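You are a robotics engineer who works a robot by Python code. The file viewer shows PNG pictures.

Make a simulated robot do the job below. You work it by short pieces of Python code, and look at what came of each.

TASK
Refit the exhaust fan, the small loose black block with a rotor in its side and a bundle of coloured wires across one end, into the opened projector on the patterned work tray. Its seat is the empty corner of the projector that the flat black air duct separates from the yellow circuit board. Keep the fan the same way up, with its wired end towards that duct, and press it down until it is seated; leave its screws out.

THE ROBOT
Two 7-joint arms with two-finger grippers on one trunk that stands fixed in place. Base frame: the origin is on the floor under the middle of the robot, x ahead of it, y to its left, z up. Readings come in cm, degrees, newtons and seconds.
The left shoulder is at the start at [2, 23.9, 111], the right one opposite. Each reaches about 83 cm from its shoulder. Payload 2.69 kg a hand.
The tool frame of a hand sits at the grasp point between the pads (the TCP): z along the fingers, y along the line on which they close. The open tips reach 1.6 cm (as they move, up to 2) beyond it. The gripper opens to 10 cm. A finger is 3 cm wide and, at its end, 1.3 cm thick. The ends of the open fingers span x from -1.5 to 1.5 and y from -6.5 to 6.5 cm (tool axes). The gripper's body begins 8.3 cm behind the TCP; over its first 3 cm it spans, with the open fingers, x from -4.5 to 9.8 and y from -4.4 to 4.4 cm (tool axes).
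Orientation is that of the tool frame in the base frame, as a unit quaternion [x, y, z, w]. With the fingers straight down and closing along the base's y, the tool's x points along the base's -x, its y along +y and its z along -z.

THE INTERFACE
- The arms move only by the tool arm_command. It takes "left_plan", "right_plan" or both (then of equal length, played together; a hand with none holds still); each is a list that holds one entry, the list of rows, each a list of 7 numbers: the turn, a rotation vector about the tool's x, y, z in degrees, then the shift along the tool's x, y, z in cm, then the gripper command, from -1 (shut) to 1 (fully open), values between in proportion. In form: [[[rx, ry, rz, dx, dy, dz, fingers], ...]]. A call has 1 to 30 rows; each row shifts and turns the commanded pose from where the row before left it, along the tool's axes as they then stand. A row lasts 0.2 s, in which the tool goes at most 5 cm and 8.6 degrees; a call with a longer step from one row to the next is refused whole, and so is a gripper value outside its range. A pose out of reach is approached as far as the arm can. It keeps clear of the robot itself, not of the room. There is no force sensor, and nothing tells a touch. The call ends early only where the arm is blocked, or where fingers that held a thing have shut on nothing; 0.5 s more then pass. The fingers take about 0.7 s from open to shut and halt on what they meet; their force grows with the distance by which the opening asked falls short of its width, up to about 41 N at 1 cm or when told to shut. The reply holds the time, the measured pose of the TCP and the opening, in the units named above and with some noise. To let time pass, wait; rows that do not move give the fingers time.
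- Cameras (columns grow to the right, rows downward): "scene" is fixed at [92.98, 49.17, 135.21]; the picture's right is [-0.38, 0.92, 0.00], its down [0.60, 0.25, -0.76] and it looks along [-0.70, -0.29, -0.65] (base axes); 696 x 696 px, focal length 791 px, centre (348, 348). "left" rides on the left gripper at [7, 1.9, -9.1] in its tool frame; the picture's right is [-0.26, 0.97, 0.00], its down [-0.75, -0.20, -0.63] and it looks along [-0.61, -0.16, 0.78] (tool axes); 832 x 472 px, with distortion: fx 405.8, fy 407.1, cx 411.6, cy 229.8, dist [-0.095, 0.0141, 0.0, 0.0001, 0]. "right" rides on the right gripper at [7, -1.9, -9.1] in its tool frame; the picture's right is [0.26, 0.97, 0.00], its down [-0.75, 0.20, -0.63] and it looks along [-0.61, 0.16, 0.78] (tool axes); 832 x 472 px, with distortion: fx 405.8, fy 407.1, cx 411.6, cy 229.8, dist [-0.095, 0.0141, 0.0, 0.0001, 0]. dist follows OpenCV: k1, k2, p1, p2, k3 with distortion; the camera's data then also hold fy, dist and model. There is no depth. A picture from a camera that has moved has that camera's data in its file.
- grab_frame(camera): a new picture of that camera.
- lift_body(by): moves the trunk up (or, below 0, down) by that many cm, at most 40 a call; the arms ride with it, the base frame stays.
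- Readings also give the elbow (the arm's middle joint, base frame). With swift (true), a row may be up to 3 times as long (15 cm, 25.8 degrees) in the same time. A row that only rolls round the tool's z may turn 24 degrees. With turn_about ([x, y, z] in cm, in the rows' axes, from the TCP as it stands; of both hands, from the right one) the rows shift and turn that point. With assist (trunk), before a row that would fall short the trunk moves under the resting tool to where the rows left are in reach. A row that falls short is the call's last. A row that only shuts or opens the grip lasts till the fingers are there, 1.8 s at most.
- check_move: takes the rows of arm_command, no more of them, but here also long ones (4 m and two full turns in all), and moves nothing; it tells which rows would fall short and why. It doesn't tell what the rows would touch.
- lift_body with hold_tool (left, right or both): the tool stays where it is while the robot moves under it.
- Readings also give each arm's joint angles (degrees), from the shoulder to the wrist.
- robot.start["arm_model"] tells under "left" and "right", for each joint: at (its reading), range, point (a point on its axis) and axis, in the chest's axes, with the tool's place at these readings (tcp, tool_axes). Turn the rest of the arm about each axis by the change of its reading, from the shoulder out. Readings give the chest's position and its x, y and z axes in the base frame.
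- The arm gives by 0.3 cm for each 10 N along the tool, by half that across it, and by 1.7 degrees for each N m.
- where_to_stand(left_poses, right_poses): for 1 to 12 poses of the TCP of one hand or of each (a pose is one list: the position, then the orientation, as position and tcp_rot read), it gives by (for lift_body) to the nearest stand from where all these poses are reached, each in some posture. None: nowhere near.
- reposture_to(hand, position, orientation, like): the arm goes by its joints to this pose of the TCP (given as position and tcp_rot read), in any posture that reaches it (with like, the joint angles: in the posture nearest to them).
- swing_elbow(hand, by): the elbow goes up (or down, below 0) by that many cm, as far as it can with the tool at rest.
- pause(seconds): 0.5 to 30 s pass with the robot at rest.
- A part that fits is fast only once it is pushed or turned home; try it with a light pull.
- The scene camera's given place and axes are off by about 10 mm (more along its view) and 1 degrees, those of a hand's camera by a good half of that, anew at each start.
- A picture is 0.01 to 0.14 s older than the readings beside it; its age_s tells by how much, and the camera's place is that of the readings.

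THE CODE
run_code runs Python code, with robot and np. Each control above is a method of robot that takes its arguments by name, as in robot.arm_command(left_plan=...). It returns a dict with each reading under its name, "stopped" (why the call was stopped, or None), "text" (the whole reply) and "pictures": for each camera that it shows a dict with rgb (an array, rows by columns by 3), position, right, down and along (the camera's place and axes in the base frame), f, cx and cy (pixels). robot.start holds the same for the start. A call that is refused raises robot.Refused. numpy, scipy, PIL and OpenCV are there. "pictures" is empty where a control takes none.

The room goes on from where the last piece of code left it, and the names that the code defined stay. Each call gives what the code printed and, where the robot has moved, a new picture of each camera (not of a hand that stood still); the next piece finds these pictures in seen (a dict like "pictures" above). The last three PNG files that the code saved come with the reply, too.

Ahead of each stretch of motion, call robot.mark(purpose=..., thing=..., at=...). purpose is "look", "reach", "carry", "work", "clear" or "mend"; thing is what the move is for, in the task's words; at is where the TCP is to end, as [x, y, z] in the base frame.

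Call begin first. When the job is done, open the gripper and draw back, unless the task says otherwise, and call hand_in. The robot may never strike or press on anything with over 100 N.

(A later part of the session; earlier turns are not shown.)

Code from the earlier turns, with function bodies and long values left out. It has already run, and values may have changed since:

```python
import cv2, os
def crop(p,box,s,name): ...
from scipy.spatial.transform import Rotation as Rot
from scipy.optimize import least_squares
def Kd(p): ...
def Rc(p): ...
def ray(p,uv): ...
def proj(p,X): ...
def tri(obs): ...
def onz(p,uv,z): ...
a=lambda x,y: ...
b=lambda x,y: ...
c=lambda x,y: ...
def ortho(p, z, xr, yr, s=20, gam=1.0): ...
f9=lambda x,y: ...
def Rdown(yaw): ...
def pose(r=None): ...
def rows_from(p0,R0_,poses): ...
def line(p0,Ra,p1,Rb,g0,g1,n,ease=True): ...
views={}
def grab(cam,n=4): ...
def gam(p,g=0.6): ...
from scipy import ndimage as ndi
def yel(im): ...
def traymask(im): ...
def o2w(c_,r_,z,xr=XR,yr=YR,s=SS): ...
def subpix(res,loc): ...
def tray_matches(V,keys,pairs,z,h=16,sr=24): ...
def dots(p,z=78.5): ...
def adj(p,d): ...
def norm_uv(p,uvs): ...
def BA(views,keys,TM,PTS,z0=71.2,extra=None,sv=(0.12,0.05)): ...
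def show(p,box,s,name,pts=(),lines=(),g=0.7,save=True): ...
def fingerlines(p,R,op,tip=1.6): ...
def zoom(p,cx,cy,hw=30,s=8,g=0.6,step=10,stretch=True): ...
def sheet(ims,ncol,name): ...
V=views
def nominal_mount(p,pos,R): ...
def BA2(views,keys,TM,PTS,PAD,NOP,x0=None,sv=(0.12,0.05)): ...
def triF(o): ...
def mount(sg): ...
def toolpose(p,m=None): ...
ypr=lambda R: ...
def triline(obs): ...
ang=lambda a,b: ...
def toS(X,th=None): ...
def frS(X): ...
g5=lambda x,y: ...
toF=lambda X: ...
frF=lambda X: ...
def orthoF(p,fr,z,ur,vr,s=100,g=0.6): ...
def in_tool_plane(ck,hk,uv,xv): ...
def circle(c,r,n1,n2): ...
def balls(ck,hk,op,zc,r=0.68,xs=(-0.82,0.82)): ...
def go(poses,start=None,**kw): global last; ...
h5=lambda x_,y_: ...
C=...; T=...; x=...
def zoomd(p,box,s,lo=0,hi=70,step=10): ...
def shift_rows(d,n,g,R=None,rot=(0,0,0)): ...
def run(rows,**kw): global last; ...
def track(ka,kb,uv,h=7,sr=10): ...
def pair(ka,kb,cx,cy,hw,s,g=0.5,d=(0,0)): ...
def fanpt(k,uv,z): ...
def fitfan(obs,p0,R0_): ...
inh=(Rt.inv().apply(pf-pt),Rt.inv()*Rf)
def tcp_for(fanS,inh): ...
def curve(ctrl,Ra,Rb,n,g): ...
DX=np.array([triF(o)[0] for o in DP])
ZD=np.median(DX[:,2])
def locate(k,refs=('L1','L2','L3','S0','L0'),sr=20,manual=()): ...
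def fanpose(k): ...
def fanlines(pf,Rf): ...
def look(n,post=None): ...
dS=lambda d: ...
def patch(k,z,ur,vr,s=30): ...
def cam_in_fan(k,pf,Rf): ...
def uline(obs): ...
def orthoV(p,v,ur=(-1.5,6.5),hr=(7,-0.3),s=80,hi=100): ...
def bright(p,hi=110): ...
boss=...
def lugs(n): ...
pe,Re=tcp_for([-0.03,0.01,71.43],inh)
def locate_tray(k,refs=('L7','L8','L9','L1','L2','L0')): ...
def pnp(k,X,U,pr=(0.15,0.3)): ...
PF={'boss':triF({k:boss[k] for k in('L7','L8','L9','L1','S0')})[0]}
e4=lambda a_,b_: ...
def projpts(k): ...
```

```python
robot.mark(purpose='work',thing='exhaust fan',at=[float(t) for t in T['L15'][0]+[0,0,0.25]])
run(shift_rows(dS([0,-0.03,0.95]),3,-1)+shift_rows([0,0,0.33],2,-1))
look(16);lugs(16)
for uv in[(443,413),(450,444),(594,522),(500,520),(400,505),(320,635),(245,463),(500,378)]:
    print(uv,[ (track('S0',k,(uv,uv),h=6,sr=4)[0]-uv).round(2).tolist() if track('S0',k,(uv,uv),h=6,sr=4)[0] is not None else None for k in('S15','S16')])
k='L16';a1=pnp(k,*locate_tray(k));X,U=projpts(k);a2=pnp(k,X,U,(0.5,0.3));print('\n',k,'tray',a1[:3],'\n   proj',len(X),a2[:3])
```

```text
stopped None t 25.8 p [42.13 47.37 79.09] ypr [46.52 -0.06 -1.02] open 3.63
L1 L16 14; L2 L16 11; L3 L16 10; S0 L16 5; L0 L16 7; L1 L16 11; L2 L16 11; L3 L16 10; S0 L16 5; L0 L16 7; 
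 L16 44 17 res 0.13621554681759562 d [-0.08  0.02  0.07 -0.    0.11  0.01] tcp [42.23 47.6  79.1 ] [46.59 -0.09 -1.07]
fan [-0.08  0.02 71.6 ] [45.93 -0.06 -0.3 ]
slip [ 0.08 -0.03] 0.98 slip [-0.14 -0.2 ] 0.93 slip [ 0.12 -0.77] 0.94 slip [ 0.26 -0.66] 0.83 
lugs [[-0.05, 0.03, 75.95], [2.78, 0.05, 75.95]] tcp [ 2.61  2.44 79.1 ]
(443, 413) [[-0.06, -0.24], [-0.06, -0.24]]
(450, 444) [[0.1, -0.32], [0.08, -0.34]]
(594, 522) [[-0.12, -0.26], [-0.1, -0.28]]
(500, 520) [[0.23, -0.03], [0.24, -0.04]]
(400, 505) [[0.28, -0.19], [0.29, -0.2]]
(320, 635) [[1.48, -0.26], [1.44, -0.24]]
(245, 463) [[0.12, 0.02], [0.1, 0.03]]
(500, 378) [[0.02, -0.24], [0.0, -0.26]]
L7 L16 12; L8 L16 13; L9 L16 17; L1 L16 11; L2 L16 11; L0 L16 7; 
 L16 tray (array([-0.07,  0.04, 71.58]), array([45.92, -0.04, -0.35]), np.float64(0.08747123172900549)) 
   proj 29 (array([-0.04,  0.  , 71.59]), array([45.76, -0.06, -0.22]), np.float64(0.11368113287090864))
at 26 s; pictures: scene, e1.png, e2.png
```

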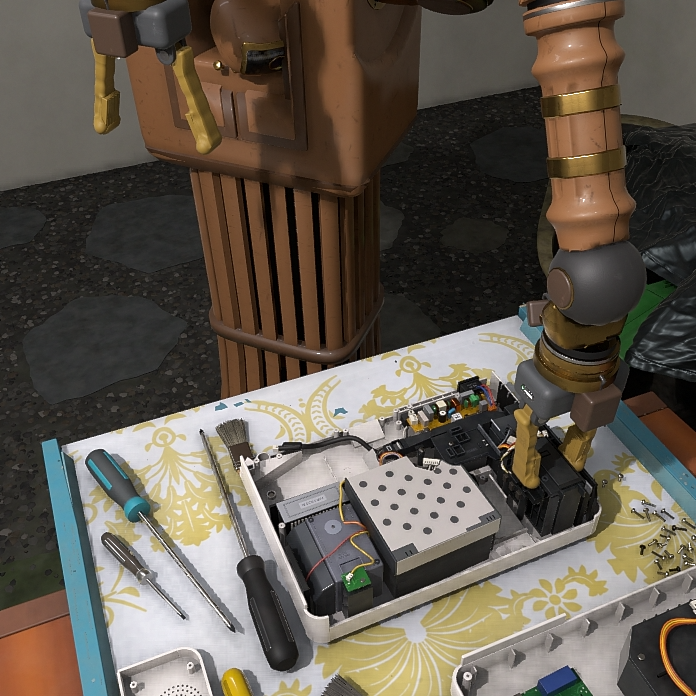

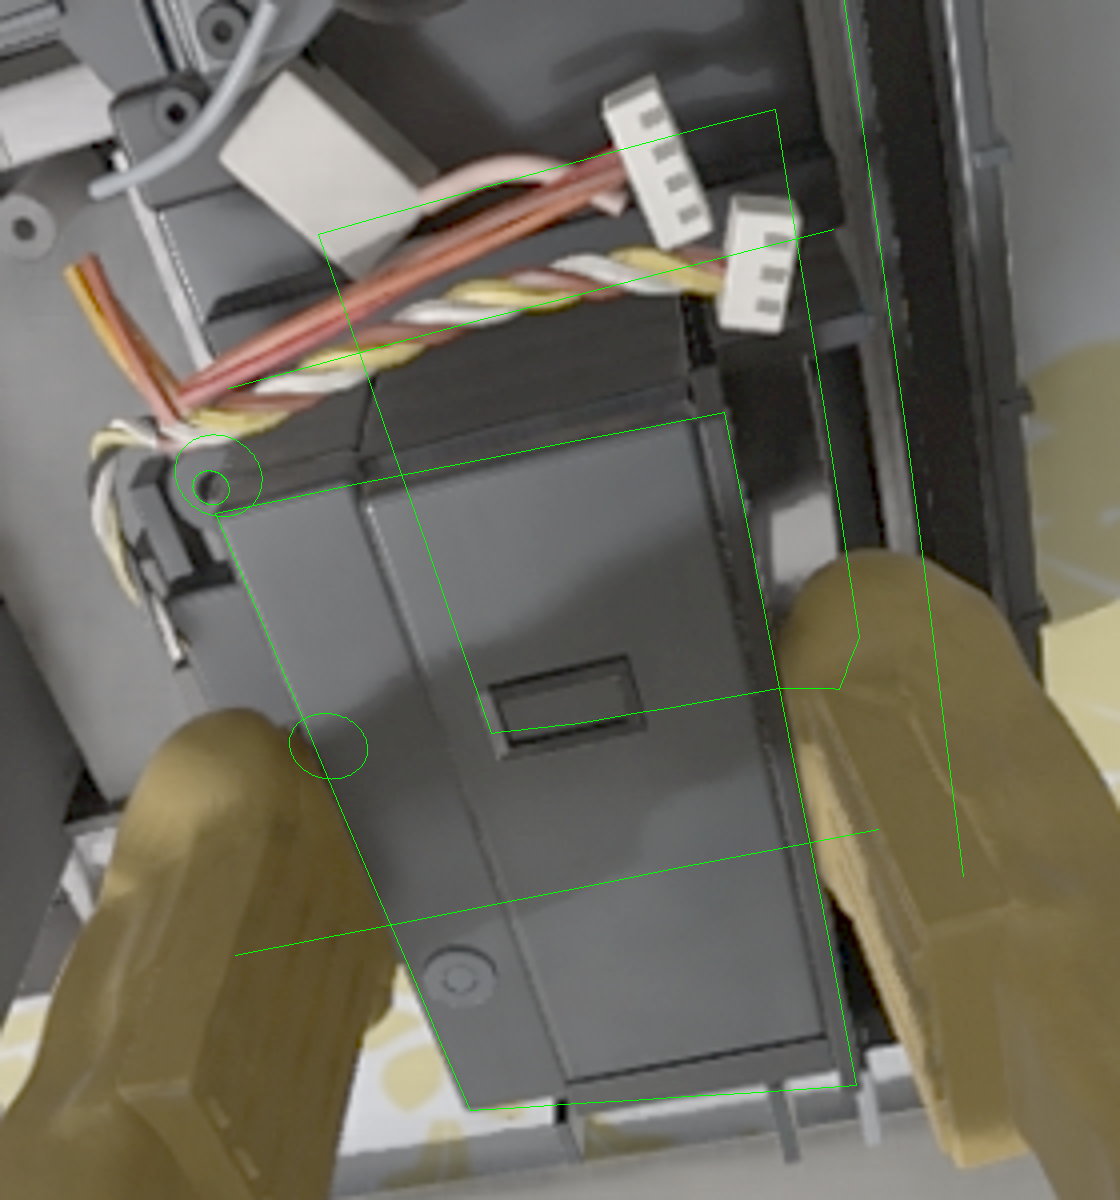

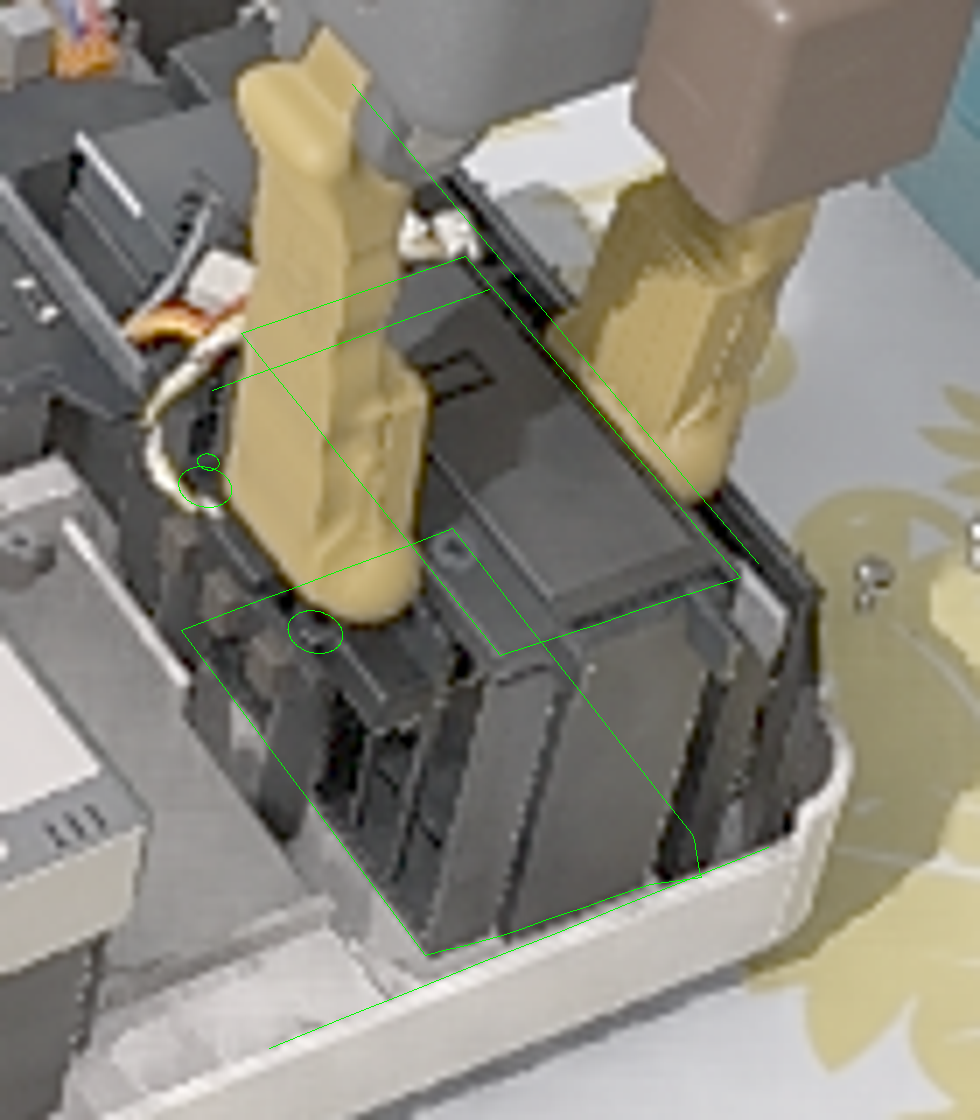

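```python
last=robot.pause(seconds=0.7);print(last['time'],pose()[0],ypr(pose()[1]),last['left_opening'])
def rel(n,ref='S15'):
    for uv in[(443,413),(450,444),(594,522),(500,520),(320,635),(245,463),(500,378)]:
        v=track(ref,f'S{n}',(uv,uv),h=6,sr=5)[0];print(uv,None if v is None else (v-uv).round(2),end=' ')
    k=f'L{n}';a1=pnp(k,*locate_tray(k));X,U=projpts(k);a2=pnp(k,X,U,(0.5,0.3));print('\n',k,'tray',a1[:3],'\n   proj',len(X),a2[:3])
look(17);lugs(17);rel(17)
```

```text
26.5 [42.29 47.57 79.14] [46.41  0.21 -0.78] 3.63
L1 L17 15; L2 L17 11; L3 L17 10; S0 L17 5; L0 L17 7; L1 L17 12; L2 L17 11; L3 L17 10; S0 L17 5; L0 L17 6; 
 L17 44 17 res 0.15121039710902553 d [ 0.13  0.03  0.06  0.09  0.1  -0.08] tcp [42.31 47.66 79.31] [46.53  0.22 -0.86]
fan [-0.02  0.04 71.81] [45.87  0.25 -0.1 ]
slip [-0.   -0.05] 0.98 slip [-0.15 -0.2 ] 0.92 slip [ 0.07 -0.79] 0.94 slip [ 0.3  -0.58] 0.81 
lugs [[0.03, 0.04, 76.16], [2.86, 0.05, 76.15]] tcp [ 2.71  2.44 79.31]
(443, 413) [-0.  0.] (450, 444) [-0.   -0.01] (594, 522) [ 0.02 -0.01] (500, 520) [0.   0.02] (320, 635) [ 0.17 -0.17] (245, 463) [-0.02 -0.02] (500, 378) [-0.02  0.03] L7 L17 12; L8 L17 13; L9 L17 17; L1 L17 13; L2 L17 11; L0 L17 6; 
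 L17 tray (array([-0.01,  0.06, 71.77]), array([45.84,  0.15, -0.14]), np.float64(0.06641312865735927)) 
   proj 29 (array([ 0.02,  0.02, 71.79]), array([45.73,  0.14, -0.05]), np.float64(0.06875484076313441))
at 27 s; pictures: scene, e1.png, e2.png
```

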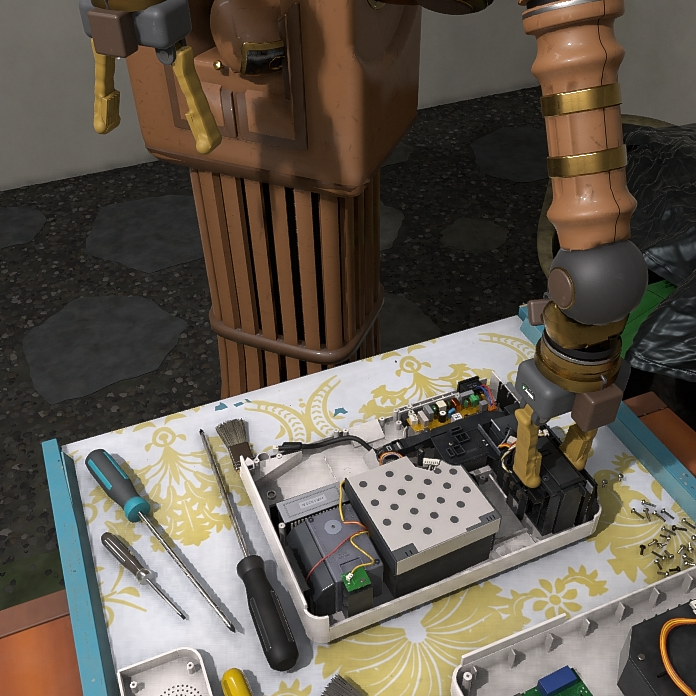

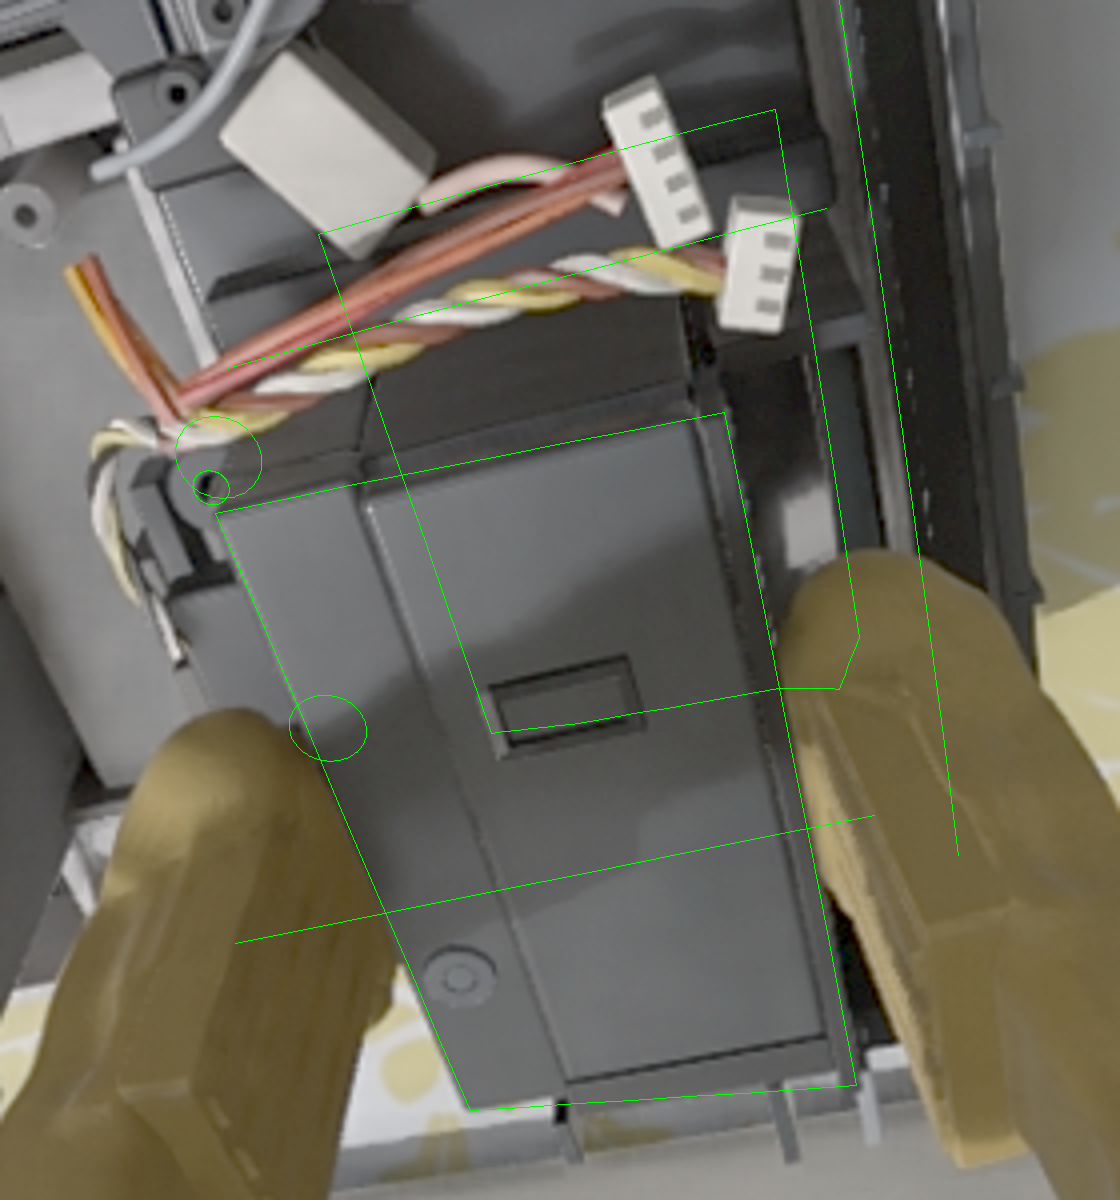

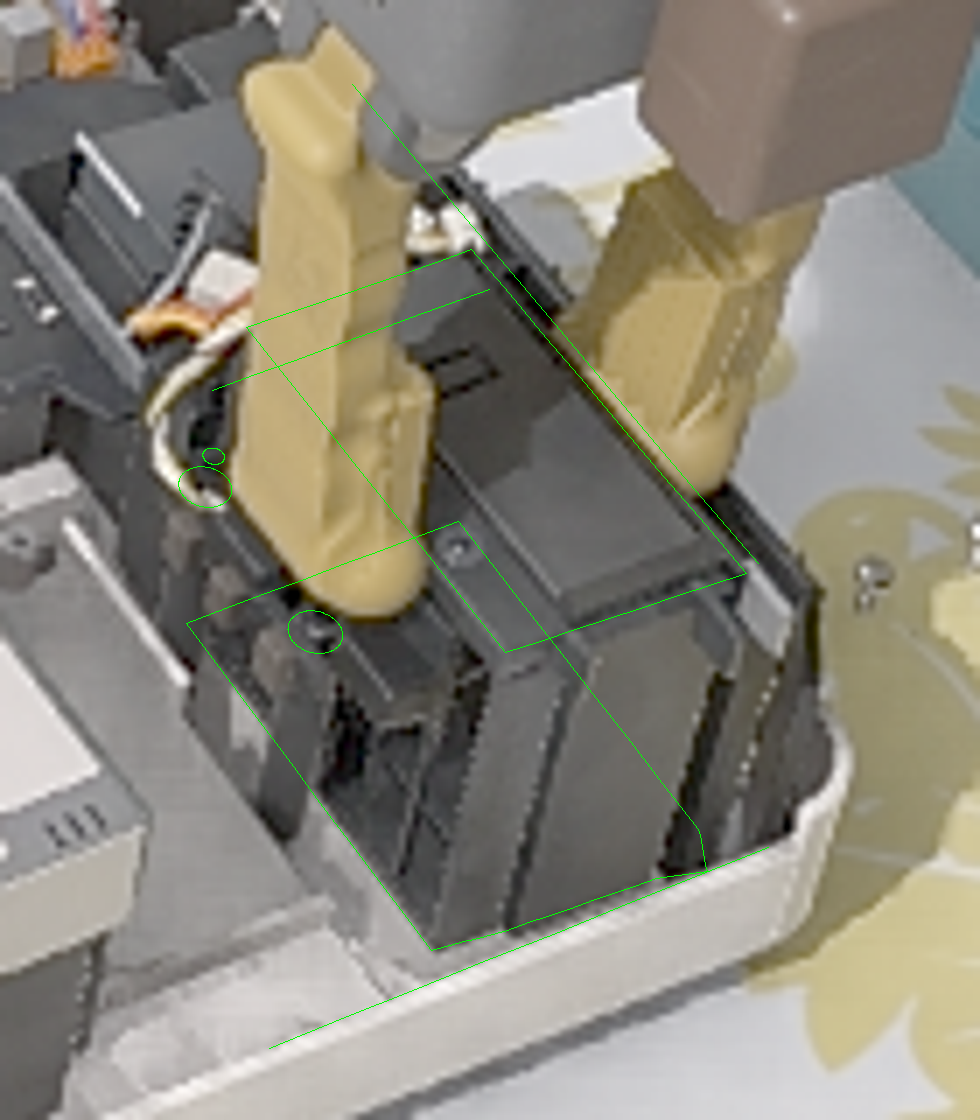

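```python
def ecc(ka,kb,uv,h=9):
    A=cv2.GaussianBlur(np.log(views[ka]['rgb'].astype(np.float32).mean(-1)+8),(0,0),0.8);B=cv2.GaussianBlur(np.log(views[kb]['rgb'].astype(np.float32).mean(-1)+8),(0,0),0.8)
    yy,xx=np.mgrid[-h:h+1,-h:h+1];a_=ndi.map_coordinates(A,[yy+uv[1],xx+uv[0]],order=3).ravel();Bs=ndi.spline_filter(B)
    f=lambda d:ndi.map_coordinates(Bs,[yy+uv[1]+d[1],xx+uv[0]+d[0]],order=3,prefilter=False).ravel()*d[2]+d[3]-a_
    s=least_squares(f,[0,0,1,0],diff_step=None,x_scale=1);return s.x[:2],np.std(s.fun)/np.std(a_)
tp={'conn1':((470,66),6.25),'conn2':((444,42),6.2),'wire':((301,68),5.25),'vee':((324,99),5.9),'tw1':((370,86),6.0),'tw2':((410,72),6.1),'seam':((371,121),6.55),'clip':((405,180),6.7),'clip2':((437,172),6.7),'dimple':((394,244),6.6),'tcA':((421,266),6.68),'tcB':((482,256),6.68),'nearB':((453,104),6.6)}
c6=cam_in_fan('L6',*fanpose('L6'))
def inhand_change(ka,kb):
    X=[];D_=[];W=[]
    for n,(uv,h) in tp.items():
        d,e=ecc(ka,kb,uv,6);X.append(onz(c6,uv,h));D_.append(d);W.append(1/(0.03+0.4*e))
    X=np.array(X);D_=np.array(D_);W=np.array(W);c0=np.array([2.7,2.35,6.3])
    f=lambda d:((proj(c6,c0+d[3:]+Rot.from_rotvec(d[:3],degrees=True).apply(X-c0))-proj(c6,X)-D_)*W[:,None]).ravel()
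    s=least_squares(f,np.zeros(6),loss='soft_l1');print(ka,kb,'rot',s.x[:3].round(2),'shift',np.round(s.x[3:],3).tolist(),'res',np.median(np.abs(s.fun)).round(2));return D_
for a_,b_ in[(5,6),(8,9),(9,10),(10,11),(11,12),(12,13),(13,14),(14,15),(15,16),(16,17)]: D_=inhand_change(f'L{a_}',f'L{b_}')
print(dict(zip(tp,inhand_change('L14','L15').round(2).tolist())))
for a_,b_ in[(9,10),(14,15),(15,16),(16,17)]: print('fingers',[ecc(f'L{a_}',f'L{b_}',uv,7)[0] for uv in[(328,270),(486,172),(513,232)]])
sheet([zoomd(V[k],(515,505,585,545),10,hi=200) for k in('S12','S13','S14','S15','S16','S17')],2,'e1.png')
sheet([zoomd(V[k],(305,100,355,150),12,hi=110) for k in('L4','L14','L15','L17')],2,'e2.png')
```

```text
L5 L6 rot [0.62 0.26 0.03] shift [-0.005, -0.001, -0.011] res 0.71
L8 L9 rot [0.05 0.09 0.02] shift [-0.003, 0.0, 0.002] res 0.59
L9 L10 rot [-0.34  0.25 -0.01] shift [0.005, 0.001, -0.008] res 0.79
L10 L11 rot [0.04 0.02 0.01] shift [-0.001, -0.0, 0.001] res 0.29
L11 L12 rot [0.15 0.05 0.  ] shift [-0.001, -0.001, -0.003] res 0.59
L12 L13 rot [-0.01 -0.02 -0.01] shift [0.001, -0.001, -0.002] res 0.33
L13 L14 rot [0.01 0.07 0.01] shift [-0.001, -0.0, 0.002] res 0.39
L14 L15 rot [ 0.48 -0.16  0.1 ] shift [-0.002, 0.002, -0.011] res 0.8
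L15 L16 rot [-0.05 -0.08  0.  ] shift [0.0, -0.0, -0.001] res 0.24
L16 L17 rot [ 0.02 -0.01  0.01] shift [0.0, -0.0, -0.001] res 0.44
L14 L15 rot [ 0.48 -0.16  0.1 ] shift [-0.002, 0.002, -0.011] res 0.8
{'conn1': [-0.22, -0.19], 'conn2': [-0.22, -0.24], 'wire': [0.4, -0.51], 'vee': [0.41, -0.25], 'tw1': [0.11, -0.46], 'tw2': [-0.64, -0.25], 'seam': [0.03, -0.36], 'clip': [-0.15, -0.33], 'clip2': [-0.4, -0.5], 'dimple': [0.09, -0.4], 'tcA': [0.14, -0.15], 'tcB': [0.11, 0.04], 'nearB': [-0.11, -0.09]}
fingers [array([0.18, 0.24]), array([-0.24,  0.19]), array([-0.11, -0.06])]
fingers [array([-0.01, -0.15]), array([-0.05, -0.1 ]), array([-0.03, -0.06])]
fingers [array([-0.01,  0.01]), array([ 0.15, -0.1 ]), array([0.05, 0.02])]
fingers [array([-0.02,  0.06]), array([0.22, 0.08]), array([ 0.06, -0.08])]
at 27 s; pictures: e1.png, e2.png
```

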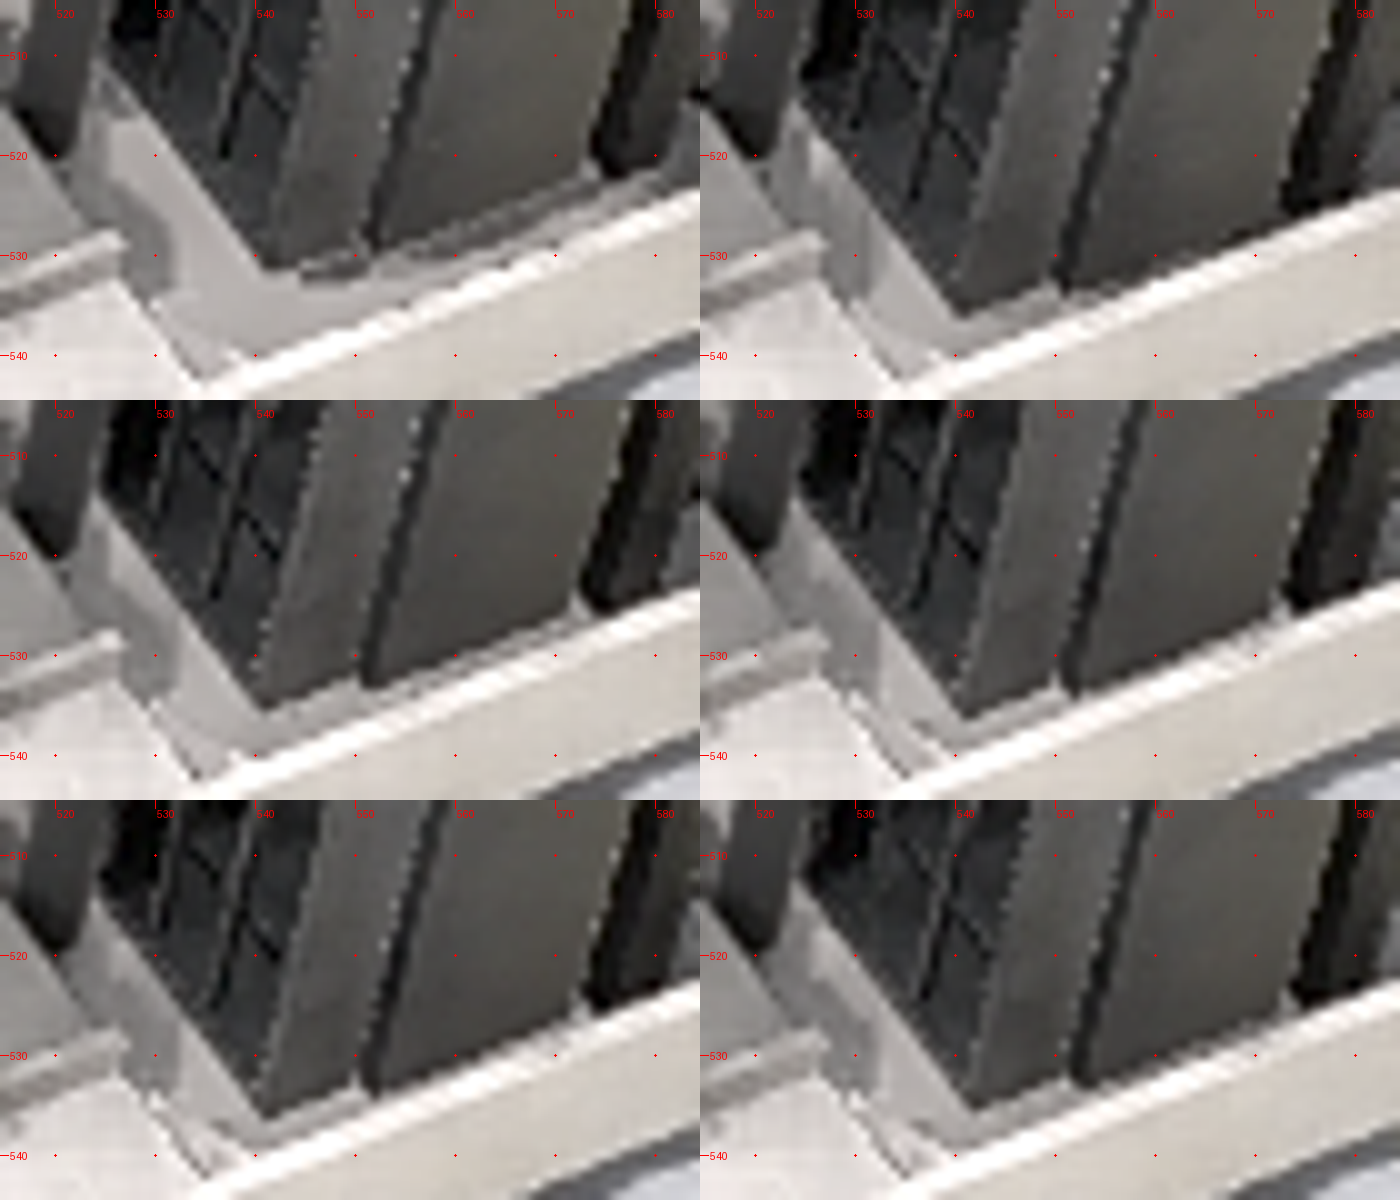

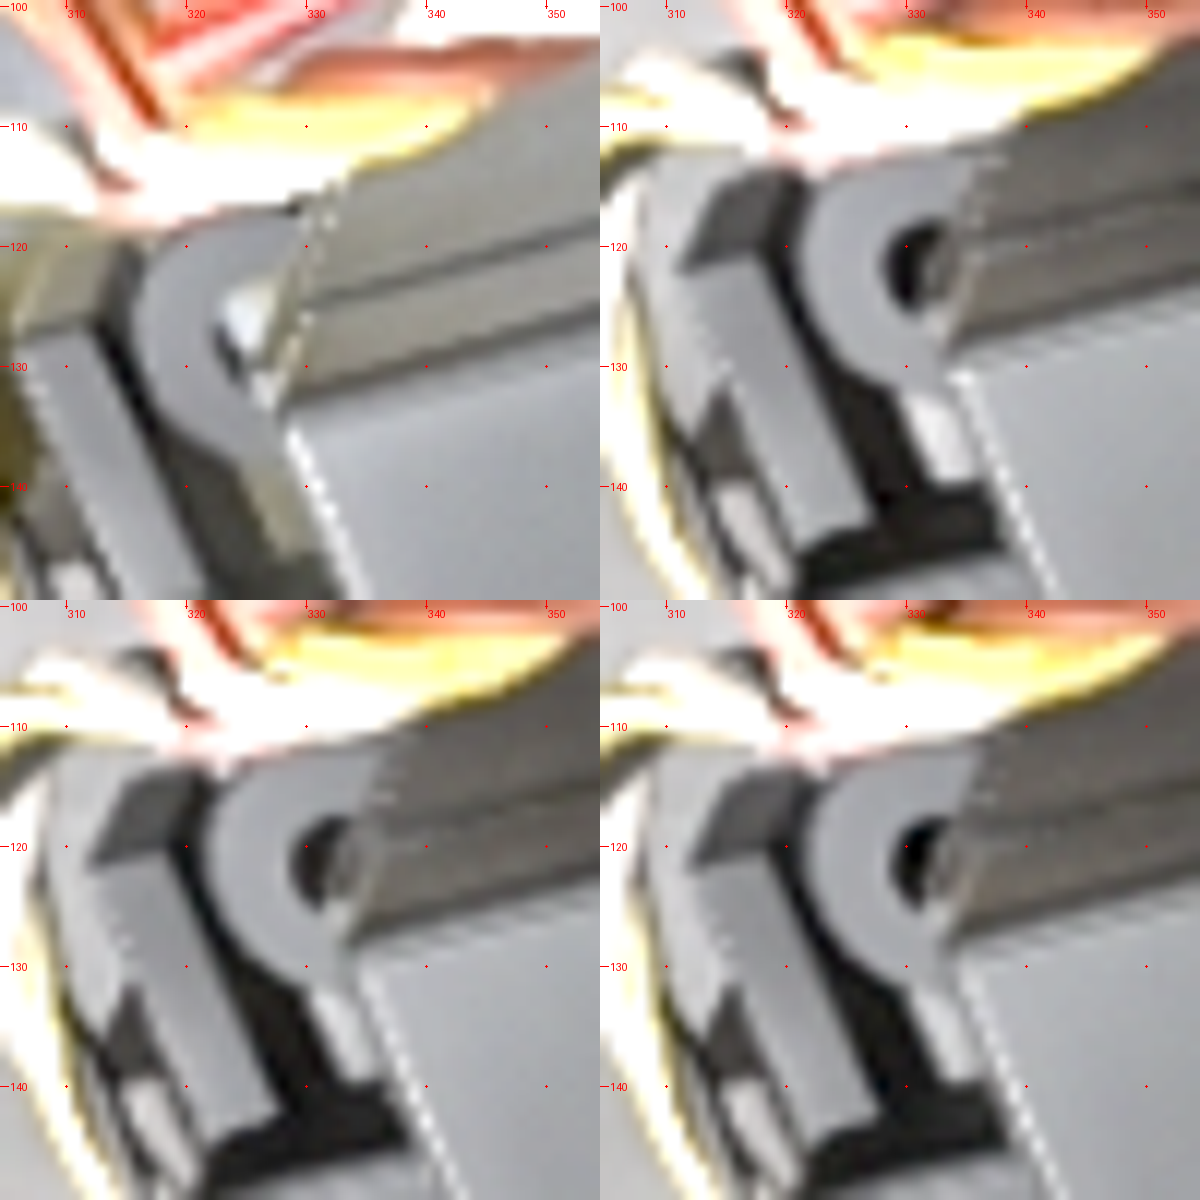

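```python
robot.mark(purpose='work',thing='exhaust fan',at=[float(t) for t in pe])
run(shift_rows([0,0,-1.75],6,-1)+shift_rows([0,0,0],5,-1))
look(18);lugs(18);rel(18);inhand_change('L17','L18');
```

```text
stopped None t 28.8 p [42.23 47.42 78.95] ypr [46.52 -0.06 -1.02] open 3.63
L1 L18 14; L2 L18 11; L3 L18 10; S0 L18 5; L0 L18 7; L1 L18 11; L2 L18 10; L3 L18 10; S0 L18 5; L0 L18 7; 
 L18 43 17 res 0.11861835287228928 d [ 0.06  0.07 -0.02  0.06  0.1   0.09] tcp [42.24 47.6  79.1 ] [46.5  -0.27 -0.97]
fan [-0.05  0.03 71.58] [45.84 -0.25 -0.2 ]
slip [0.13 0.05] 0.98 slip [-0.1  -0.03] 0.95 slip [ 0.14 -0.74] 0.93 slip [ 0.35 -0.41] 0.84 
lugs [[-0.04, 0.04, 75.93], [2.79, 0.05, 75.95]] tcp [ 2.61  2.44 79.1 ]
(443, 413) [0.14 0.06] (450, 444) [ 0.03 -0.02] (594, 522) [0.02 0.03] (500, 520) [0.02 0.08] (320, 635) [ 0.14 -0.19] (245, 463) [ 0.06 -0.06] (500, 378) [0.06 0.06] L7 L18 13; L8 L18 14; L9 L18 18; L1 L18 11; L2 L18 11; L0 L18 7; 
 L18 tray (array([-0.04,  0.05, 71.55]), array([45.82, -0.27, -0.25]), np.float64(0.0999632640096735)) 
   proj 29 (array([-0.02,  0.01, 71.57]), array([45.71, -0.22, -0.15]), np.float64(0.11487124774470203))
L17 L18 rot [-0.04  0.17  0.01] shift [-0.001, 0.002, 0.005] res 0.45
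at 29 s; pictures: scene, e1.png, e2.png
```

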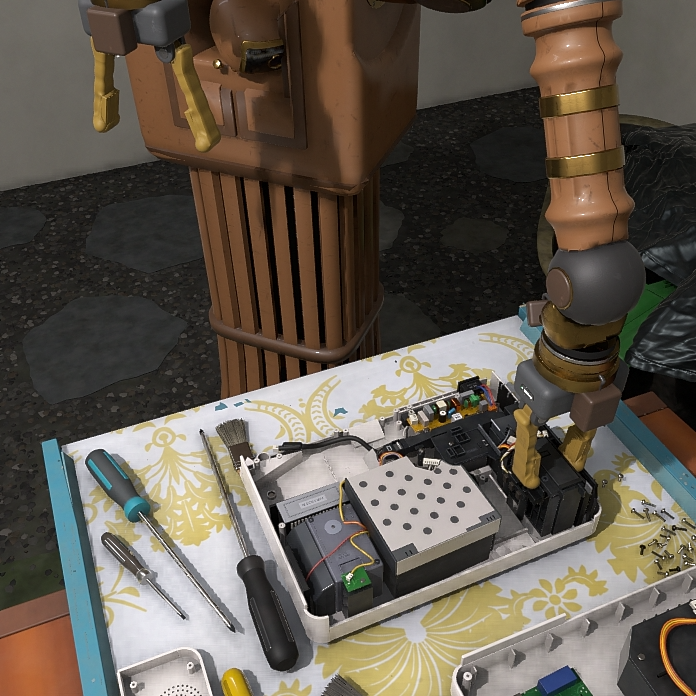

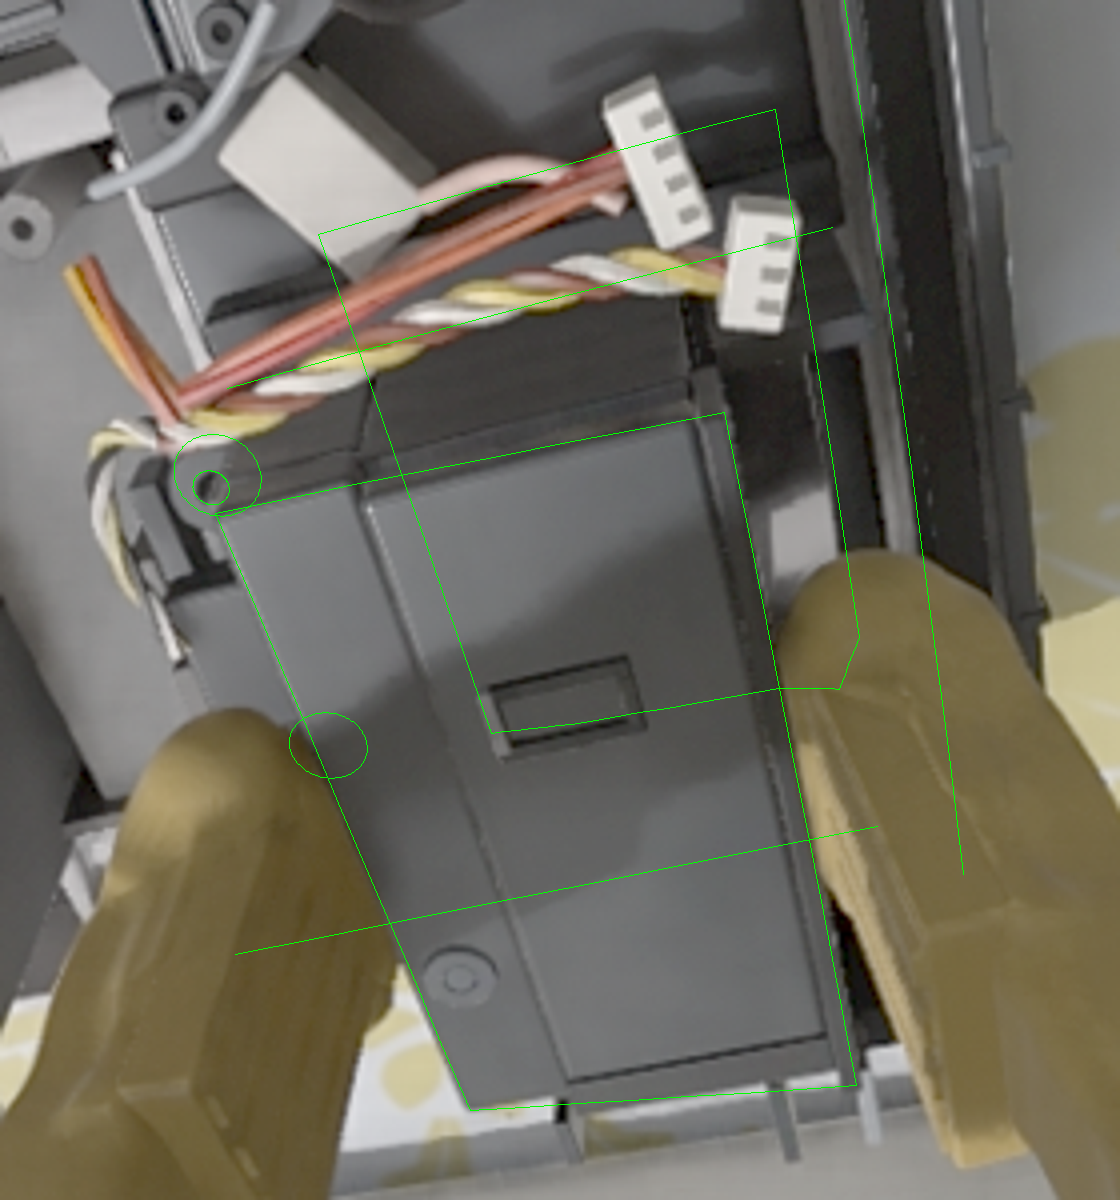

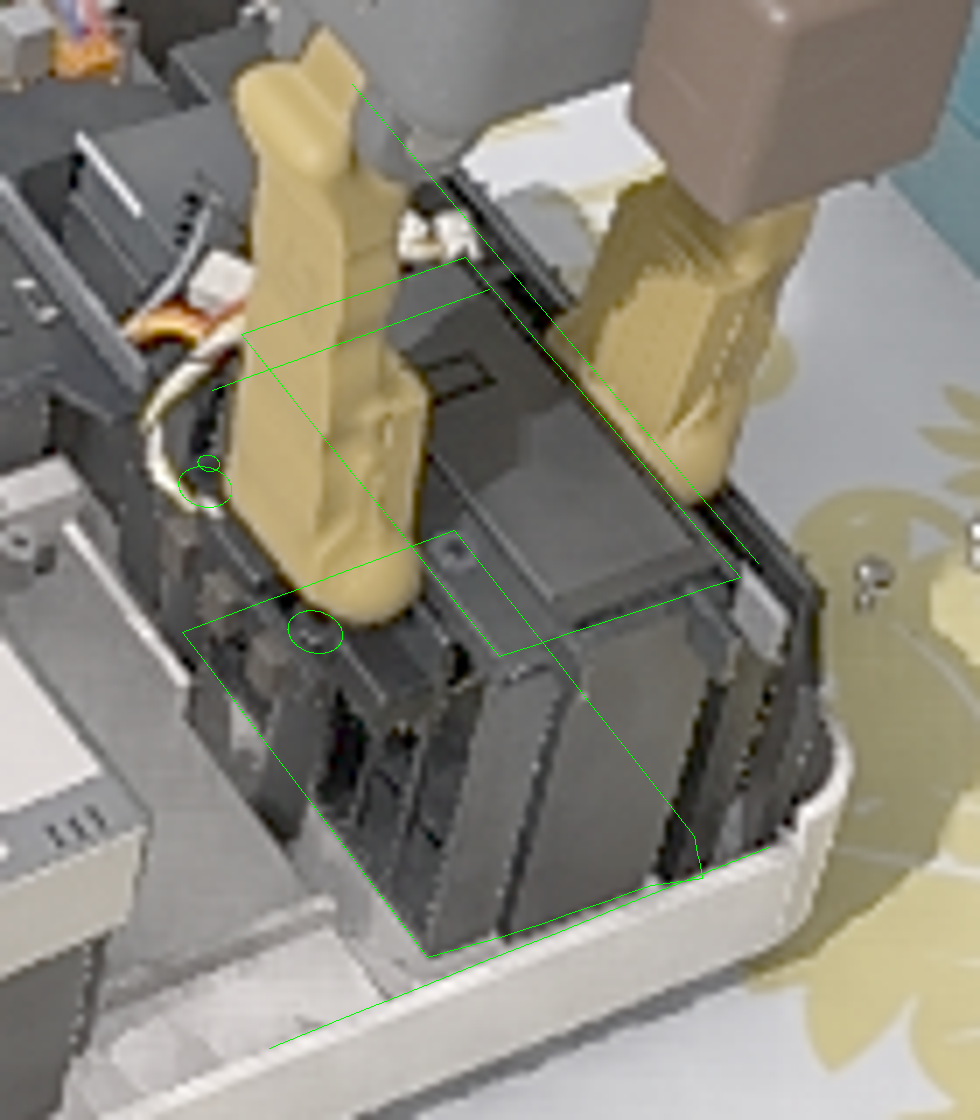

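```python
robot.mark(purpose='work',thing='exhaust fan',at=[float(t) for t in T['L18'][0]+[0,0,0.12]])
run(shift_rows([0,0,1.35],3,-1)+shift_rows([0,0,0.31],2,-1)+shift_rows([0,0,0],3,-1))
look(19);lugs(19);rel(19);inhand_change('L18','L19');
```

```text
stopped None t 30.5 p [42.17 47.56 79.25] ypr [46.52  0.2  -1.04] open 3.63
L1 L19 16; L2 L19 10; L3 L19 9; S0 L19 4; L0 L19 7; L1 L19 12; L2 L19 10; L3 L19 9; S0 L19 4; L0 L19 7; 
 L19 42 17 res 0.14247580631139556 d [ 0.03  0.08  0.    0.12  0.16 -0.1 ] tcp [42.22 47.63 79.37] [46.55  0.16 -1.01]
fan [-0.1   0.07 71.87] [45.9   0.19 -0.24]
slip [ 0.06 -0.04] 0.97 slip [-0.18 -0.17] 0.93 slip [ 0.04 -0.73] 0.93 slip [ 0.33 -0.33] 0.79 
lugs [[-0.05, 0.08, 76.22], [2.78, 0.09, 76.21]] tcp [ 2.62  2.48 79.37]
(443, 413) [0.13 0.06] (450, 444) [ 0.04 -0.03] (594, 522) [0.02 0.06] (500, 520) [0.05 0.11] (320, 635) [ 0.21 -0.16] (245, 463) [ 0.07 -0.06] (500, 378) [0.05 0.02] L7 L19 12; L8 L19 13; L9 L19 18; L1 L19 13; L2 L19 11; L0 L19 7; 
 L19 tray (array([-0.08,  0.09, 71.82]), array([45.87,  0.12, -0.3 ]), np.float64(0.09782626362294877)) 
   proj 29 (array([-0.06,  0.04, 71.85]), array([45.77,  0.17, -0.22]), np.float64(0.10296266557941182))
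L18 L19 rot [-0.03 -0.15  0.01] shift [0.002, -0.003, -0.006] res 0.54
at 31 s; pictures: scene, e1.png, e2.png
```

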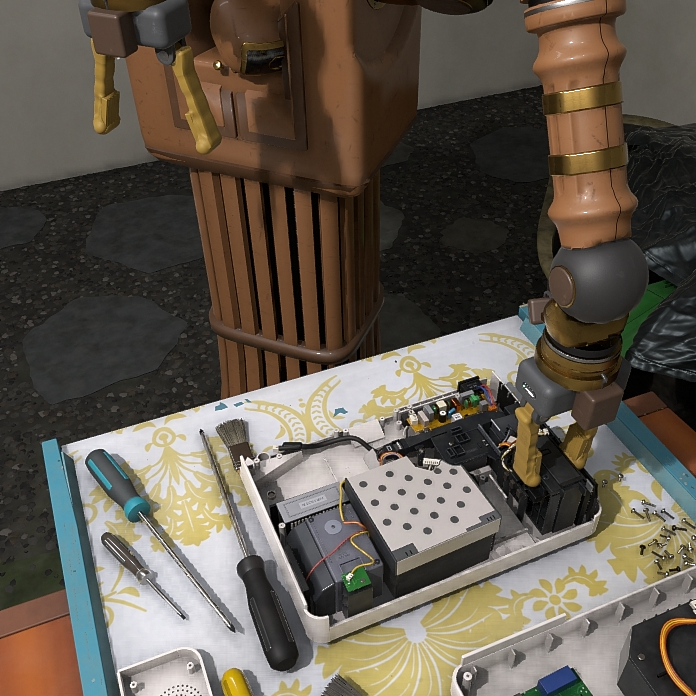

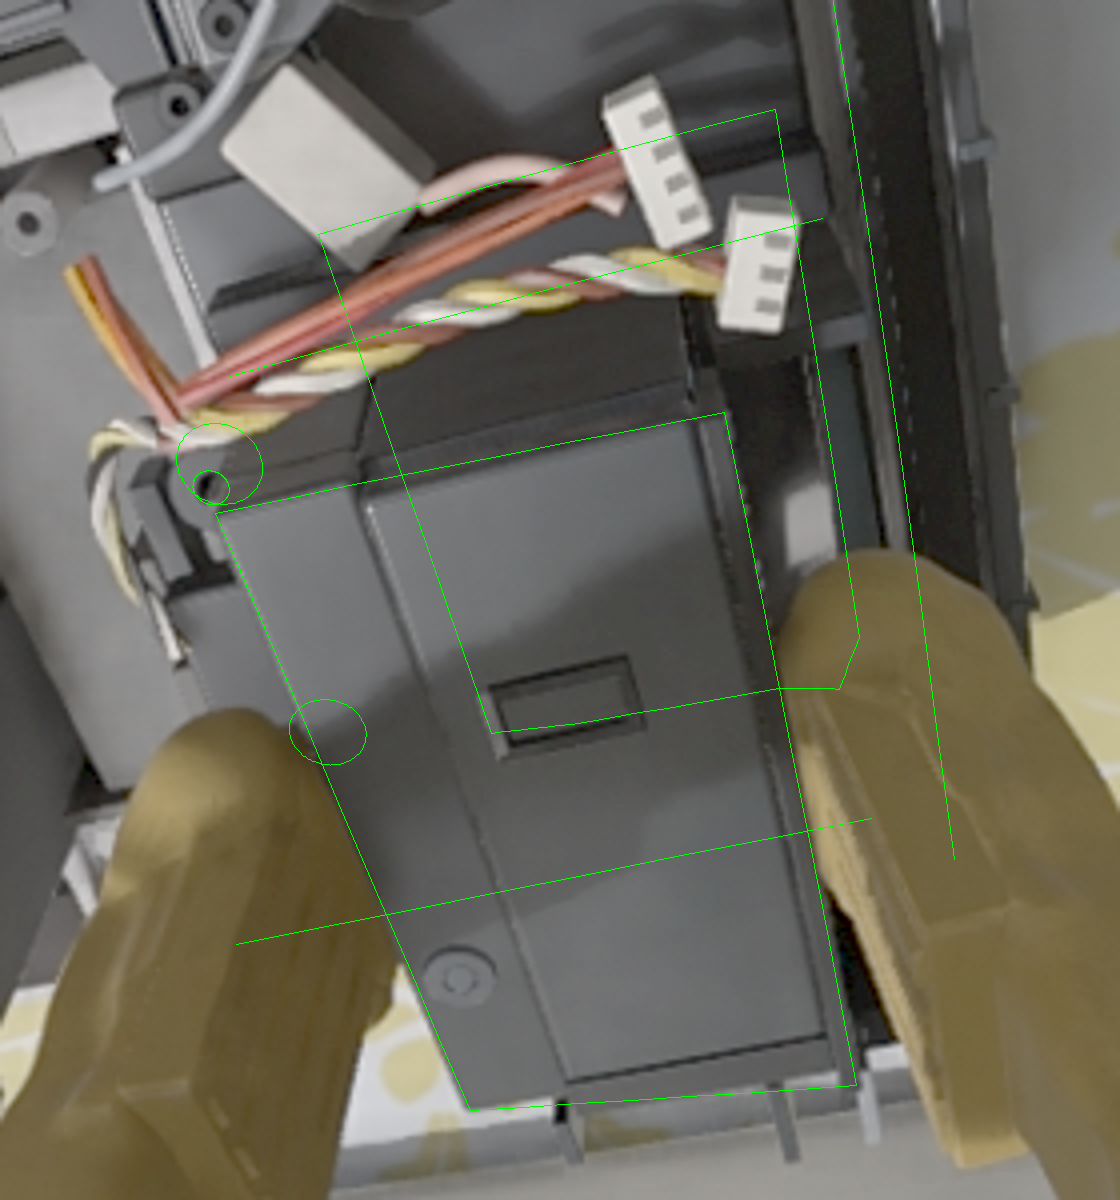

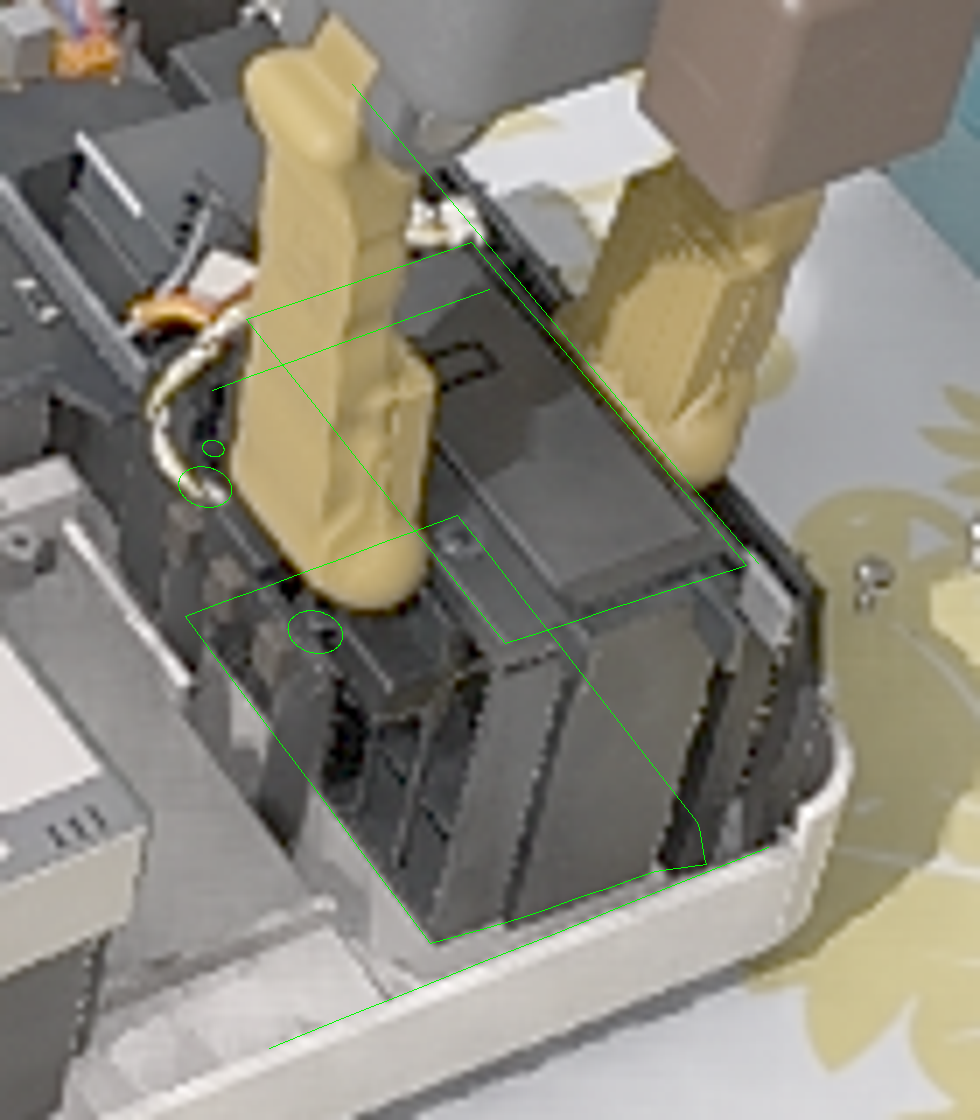

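```python
robot.mark(purpose='work',thing='exhaust fan',at=[float(t) for t in T['L19'][0]+[0,0,6.6]])
p0_,R0_=T['L19']
run(rows_from(p0_,R0_,line(p0_,R0_,p0_+[0,0,6.6],R0_,-1,-1,7)))
look(20);lugs(20);inhand_change('L19','L20');
```

```text
stopped None t 32.3 p [42.27 47.42 85.76] ypr [46.52  0.15 -0.93] open 3.63
L1 L20 9; L2 L20 8; L3 L20 6; S0 L20 7; L0 L20 10; L1 L20 8; L2 L20 7; L3 L20 6; S0 L20 6; L0 L20 7; 
 L20 34 21 res 0.14522639983860586 d [ 0.03  0.11  0.11 -0.04  0.08 -0.14] tcp [42.29 47.5  85.85] [46.59  0.1  -0.85]
fan [-0.14 -0.06 78.35] [45.93  0.13 -0.08]
slip [-0.01 -0.04] 0.98 slip [-0.16 -0.2 ] 0.93 slip [ 0.03 -0.72] 0.93 slip [-0.06 -0.53] 0.86 
lugs [[-0.1, -0.06, 82.7], [2.73, -0.05, 82.69]] tcp [ 2.57  2.33 85.85]
L19 L20 rot [ 0.03 -0.03 -0.01] shift [0.001, -0.0, -0.002] res 0.4
at 32 s; pictures: scene, left, e1.png, e2.png
```

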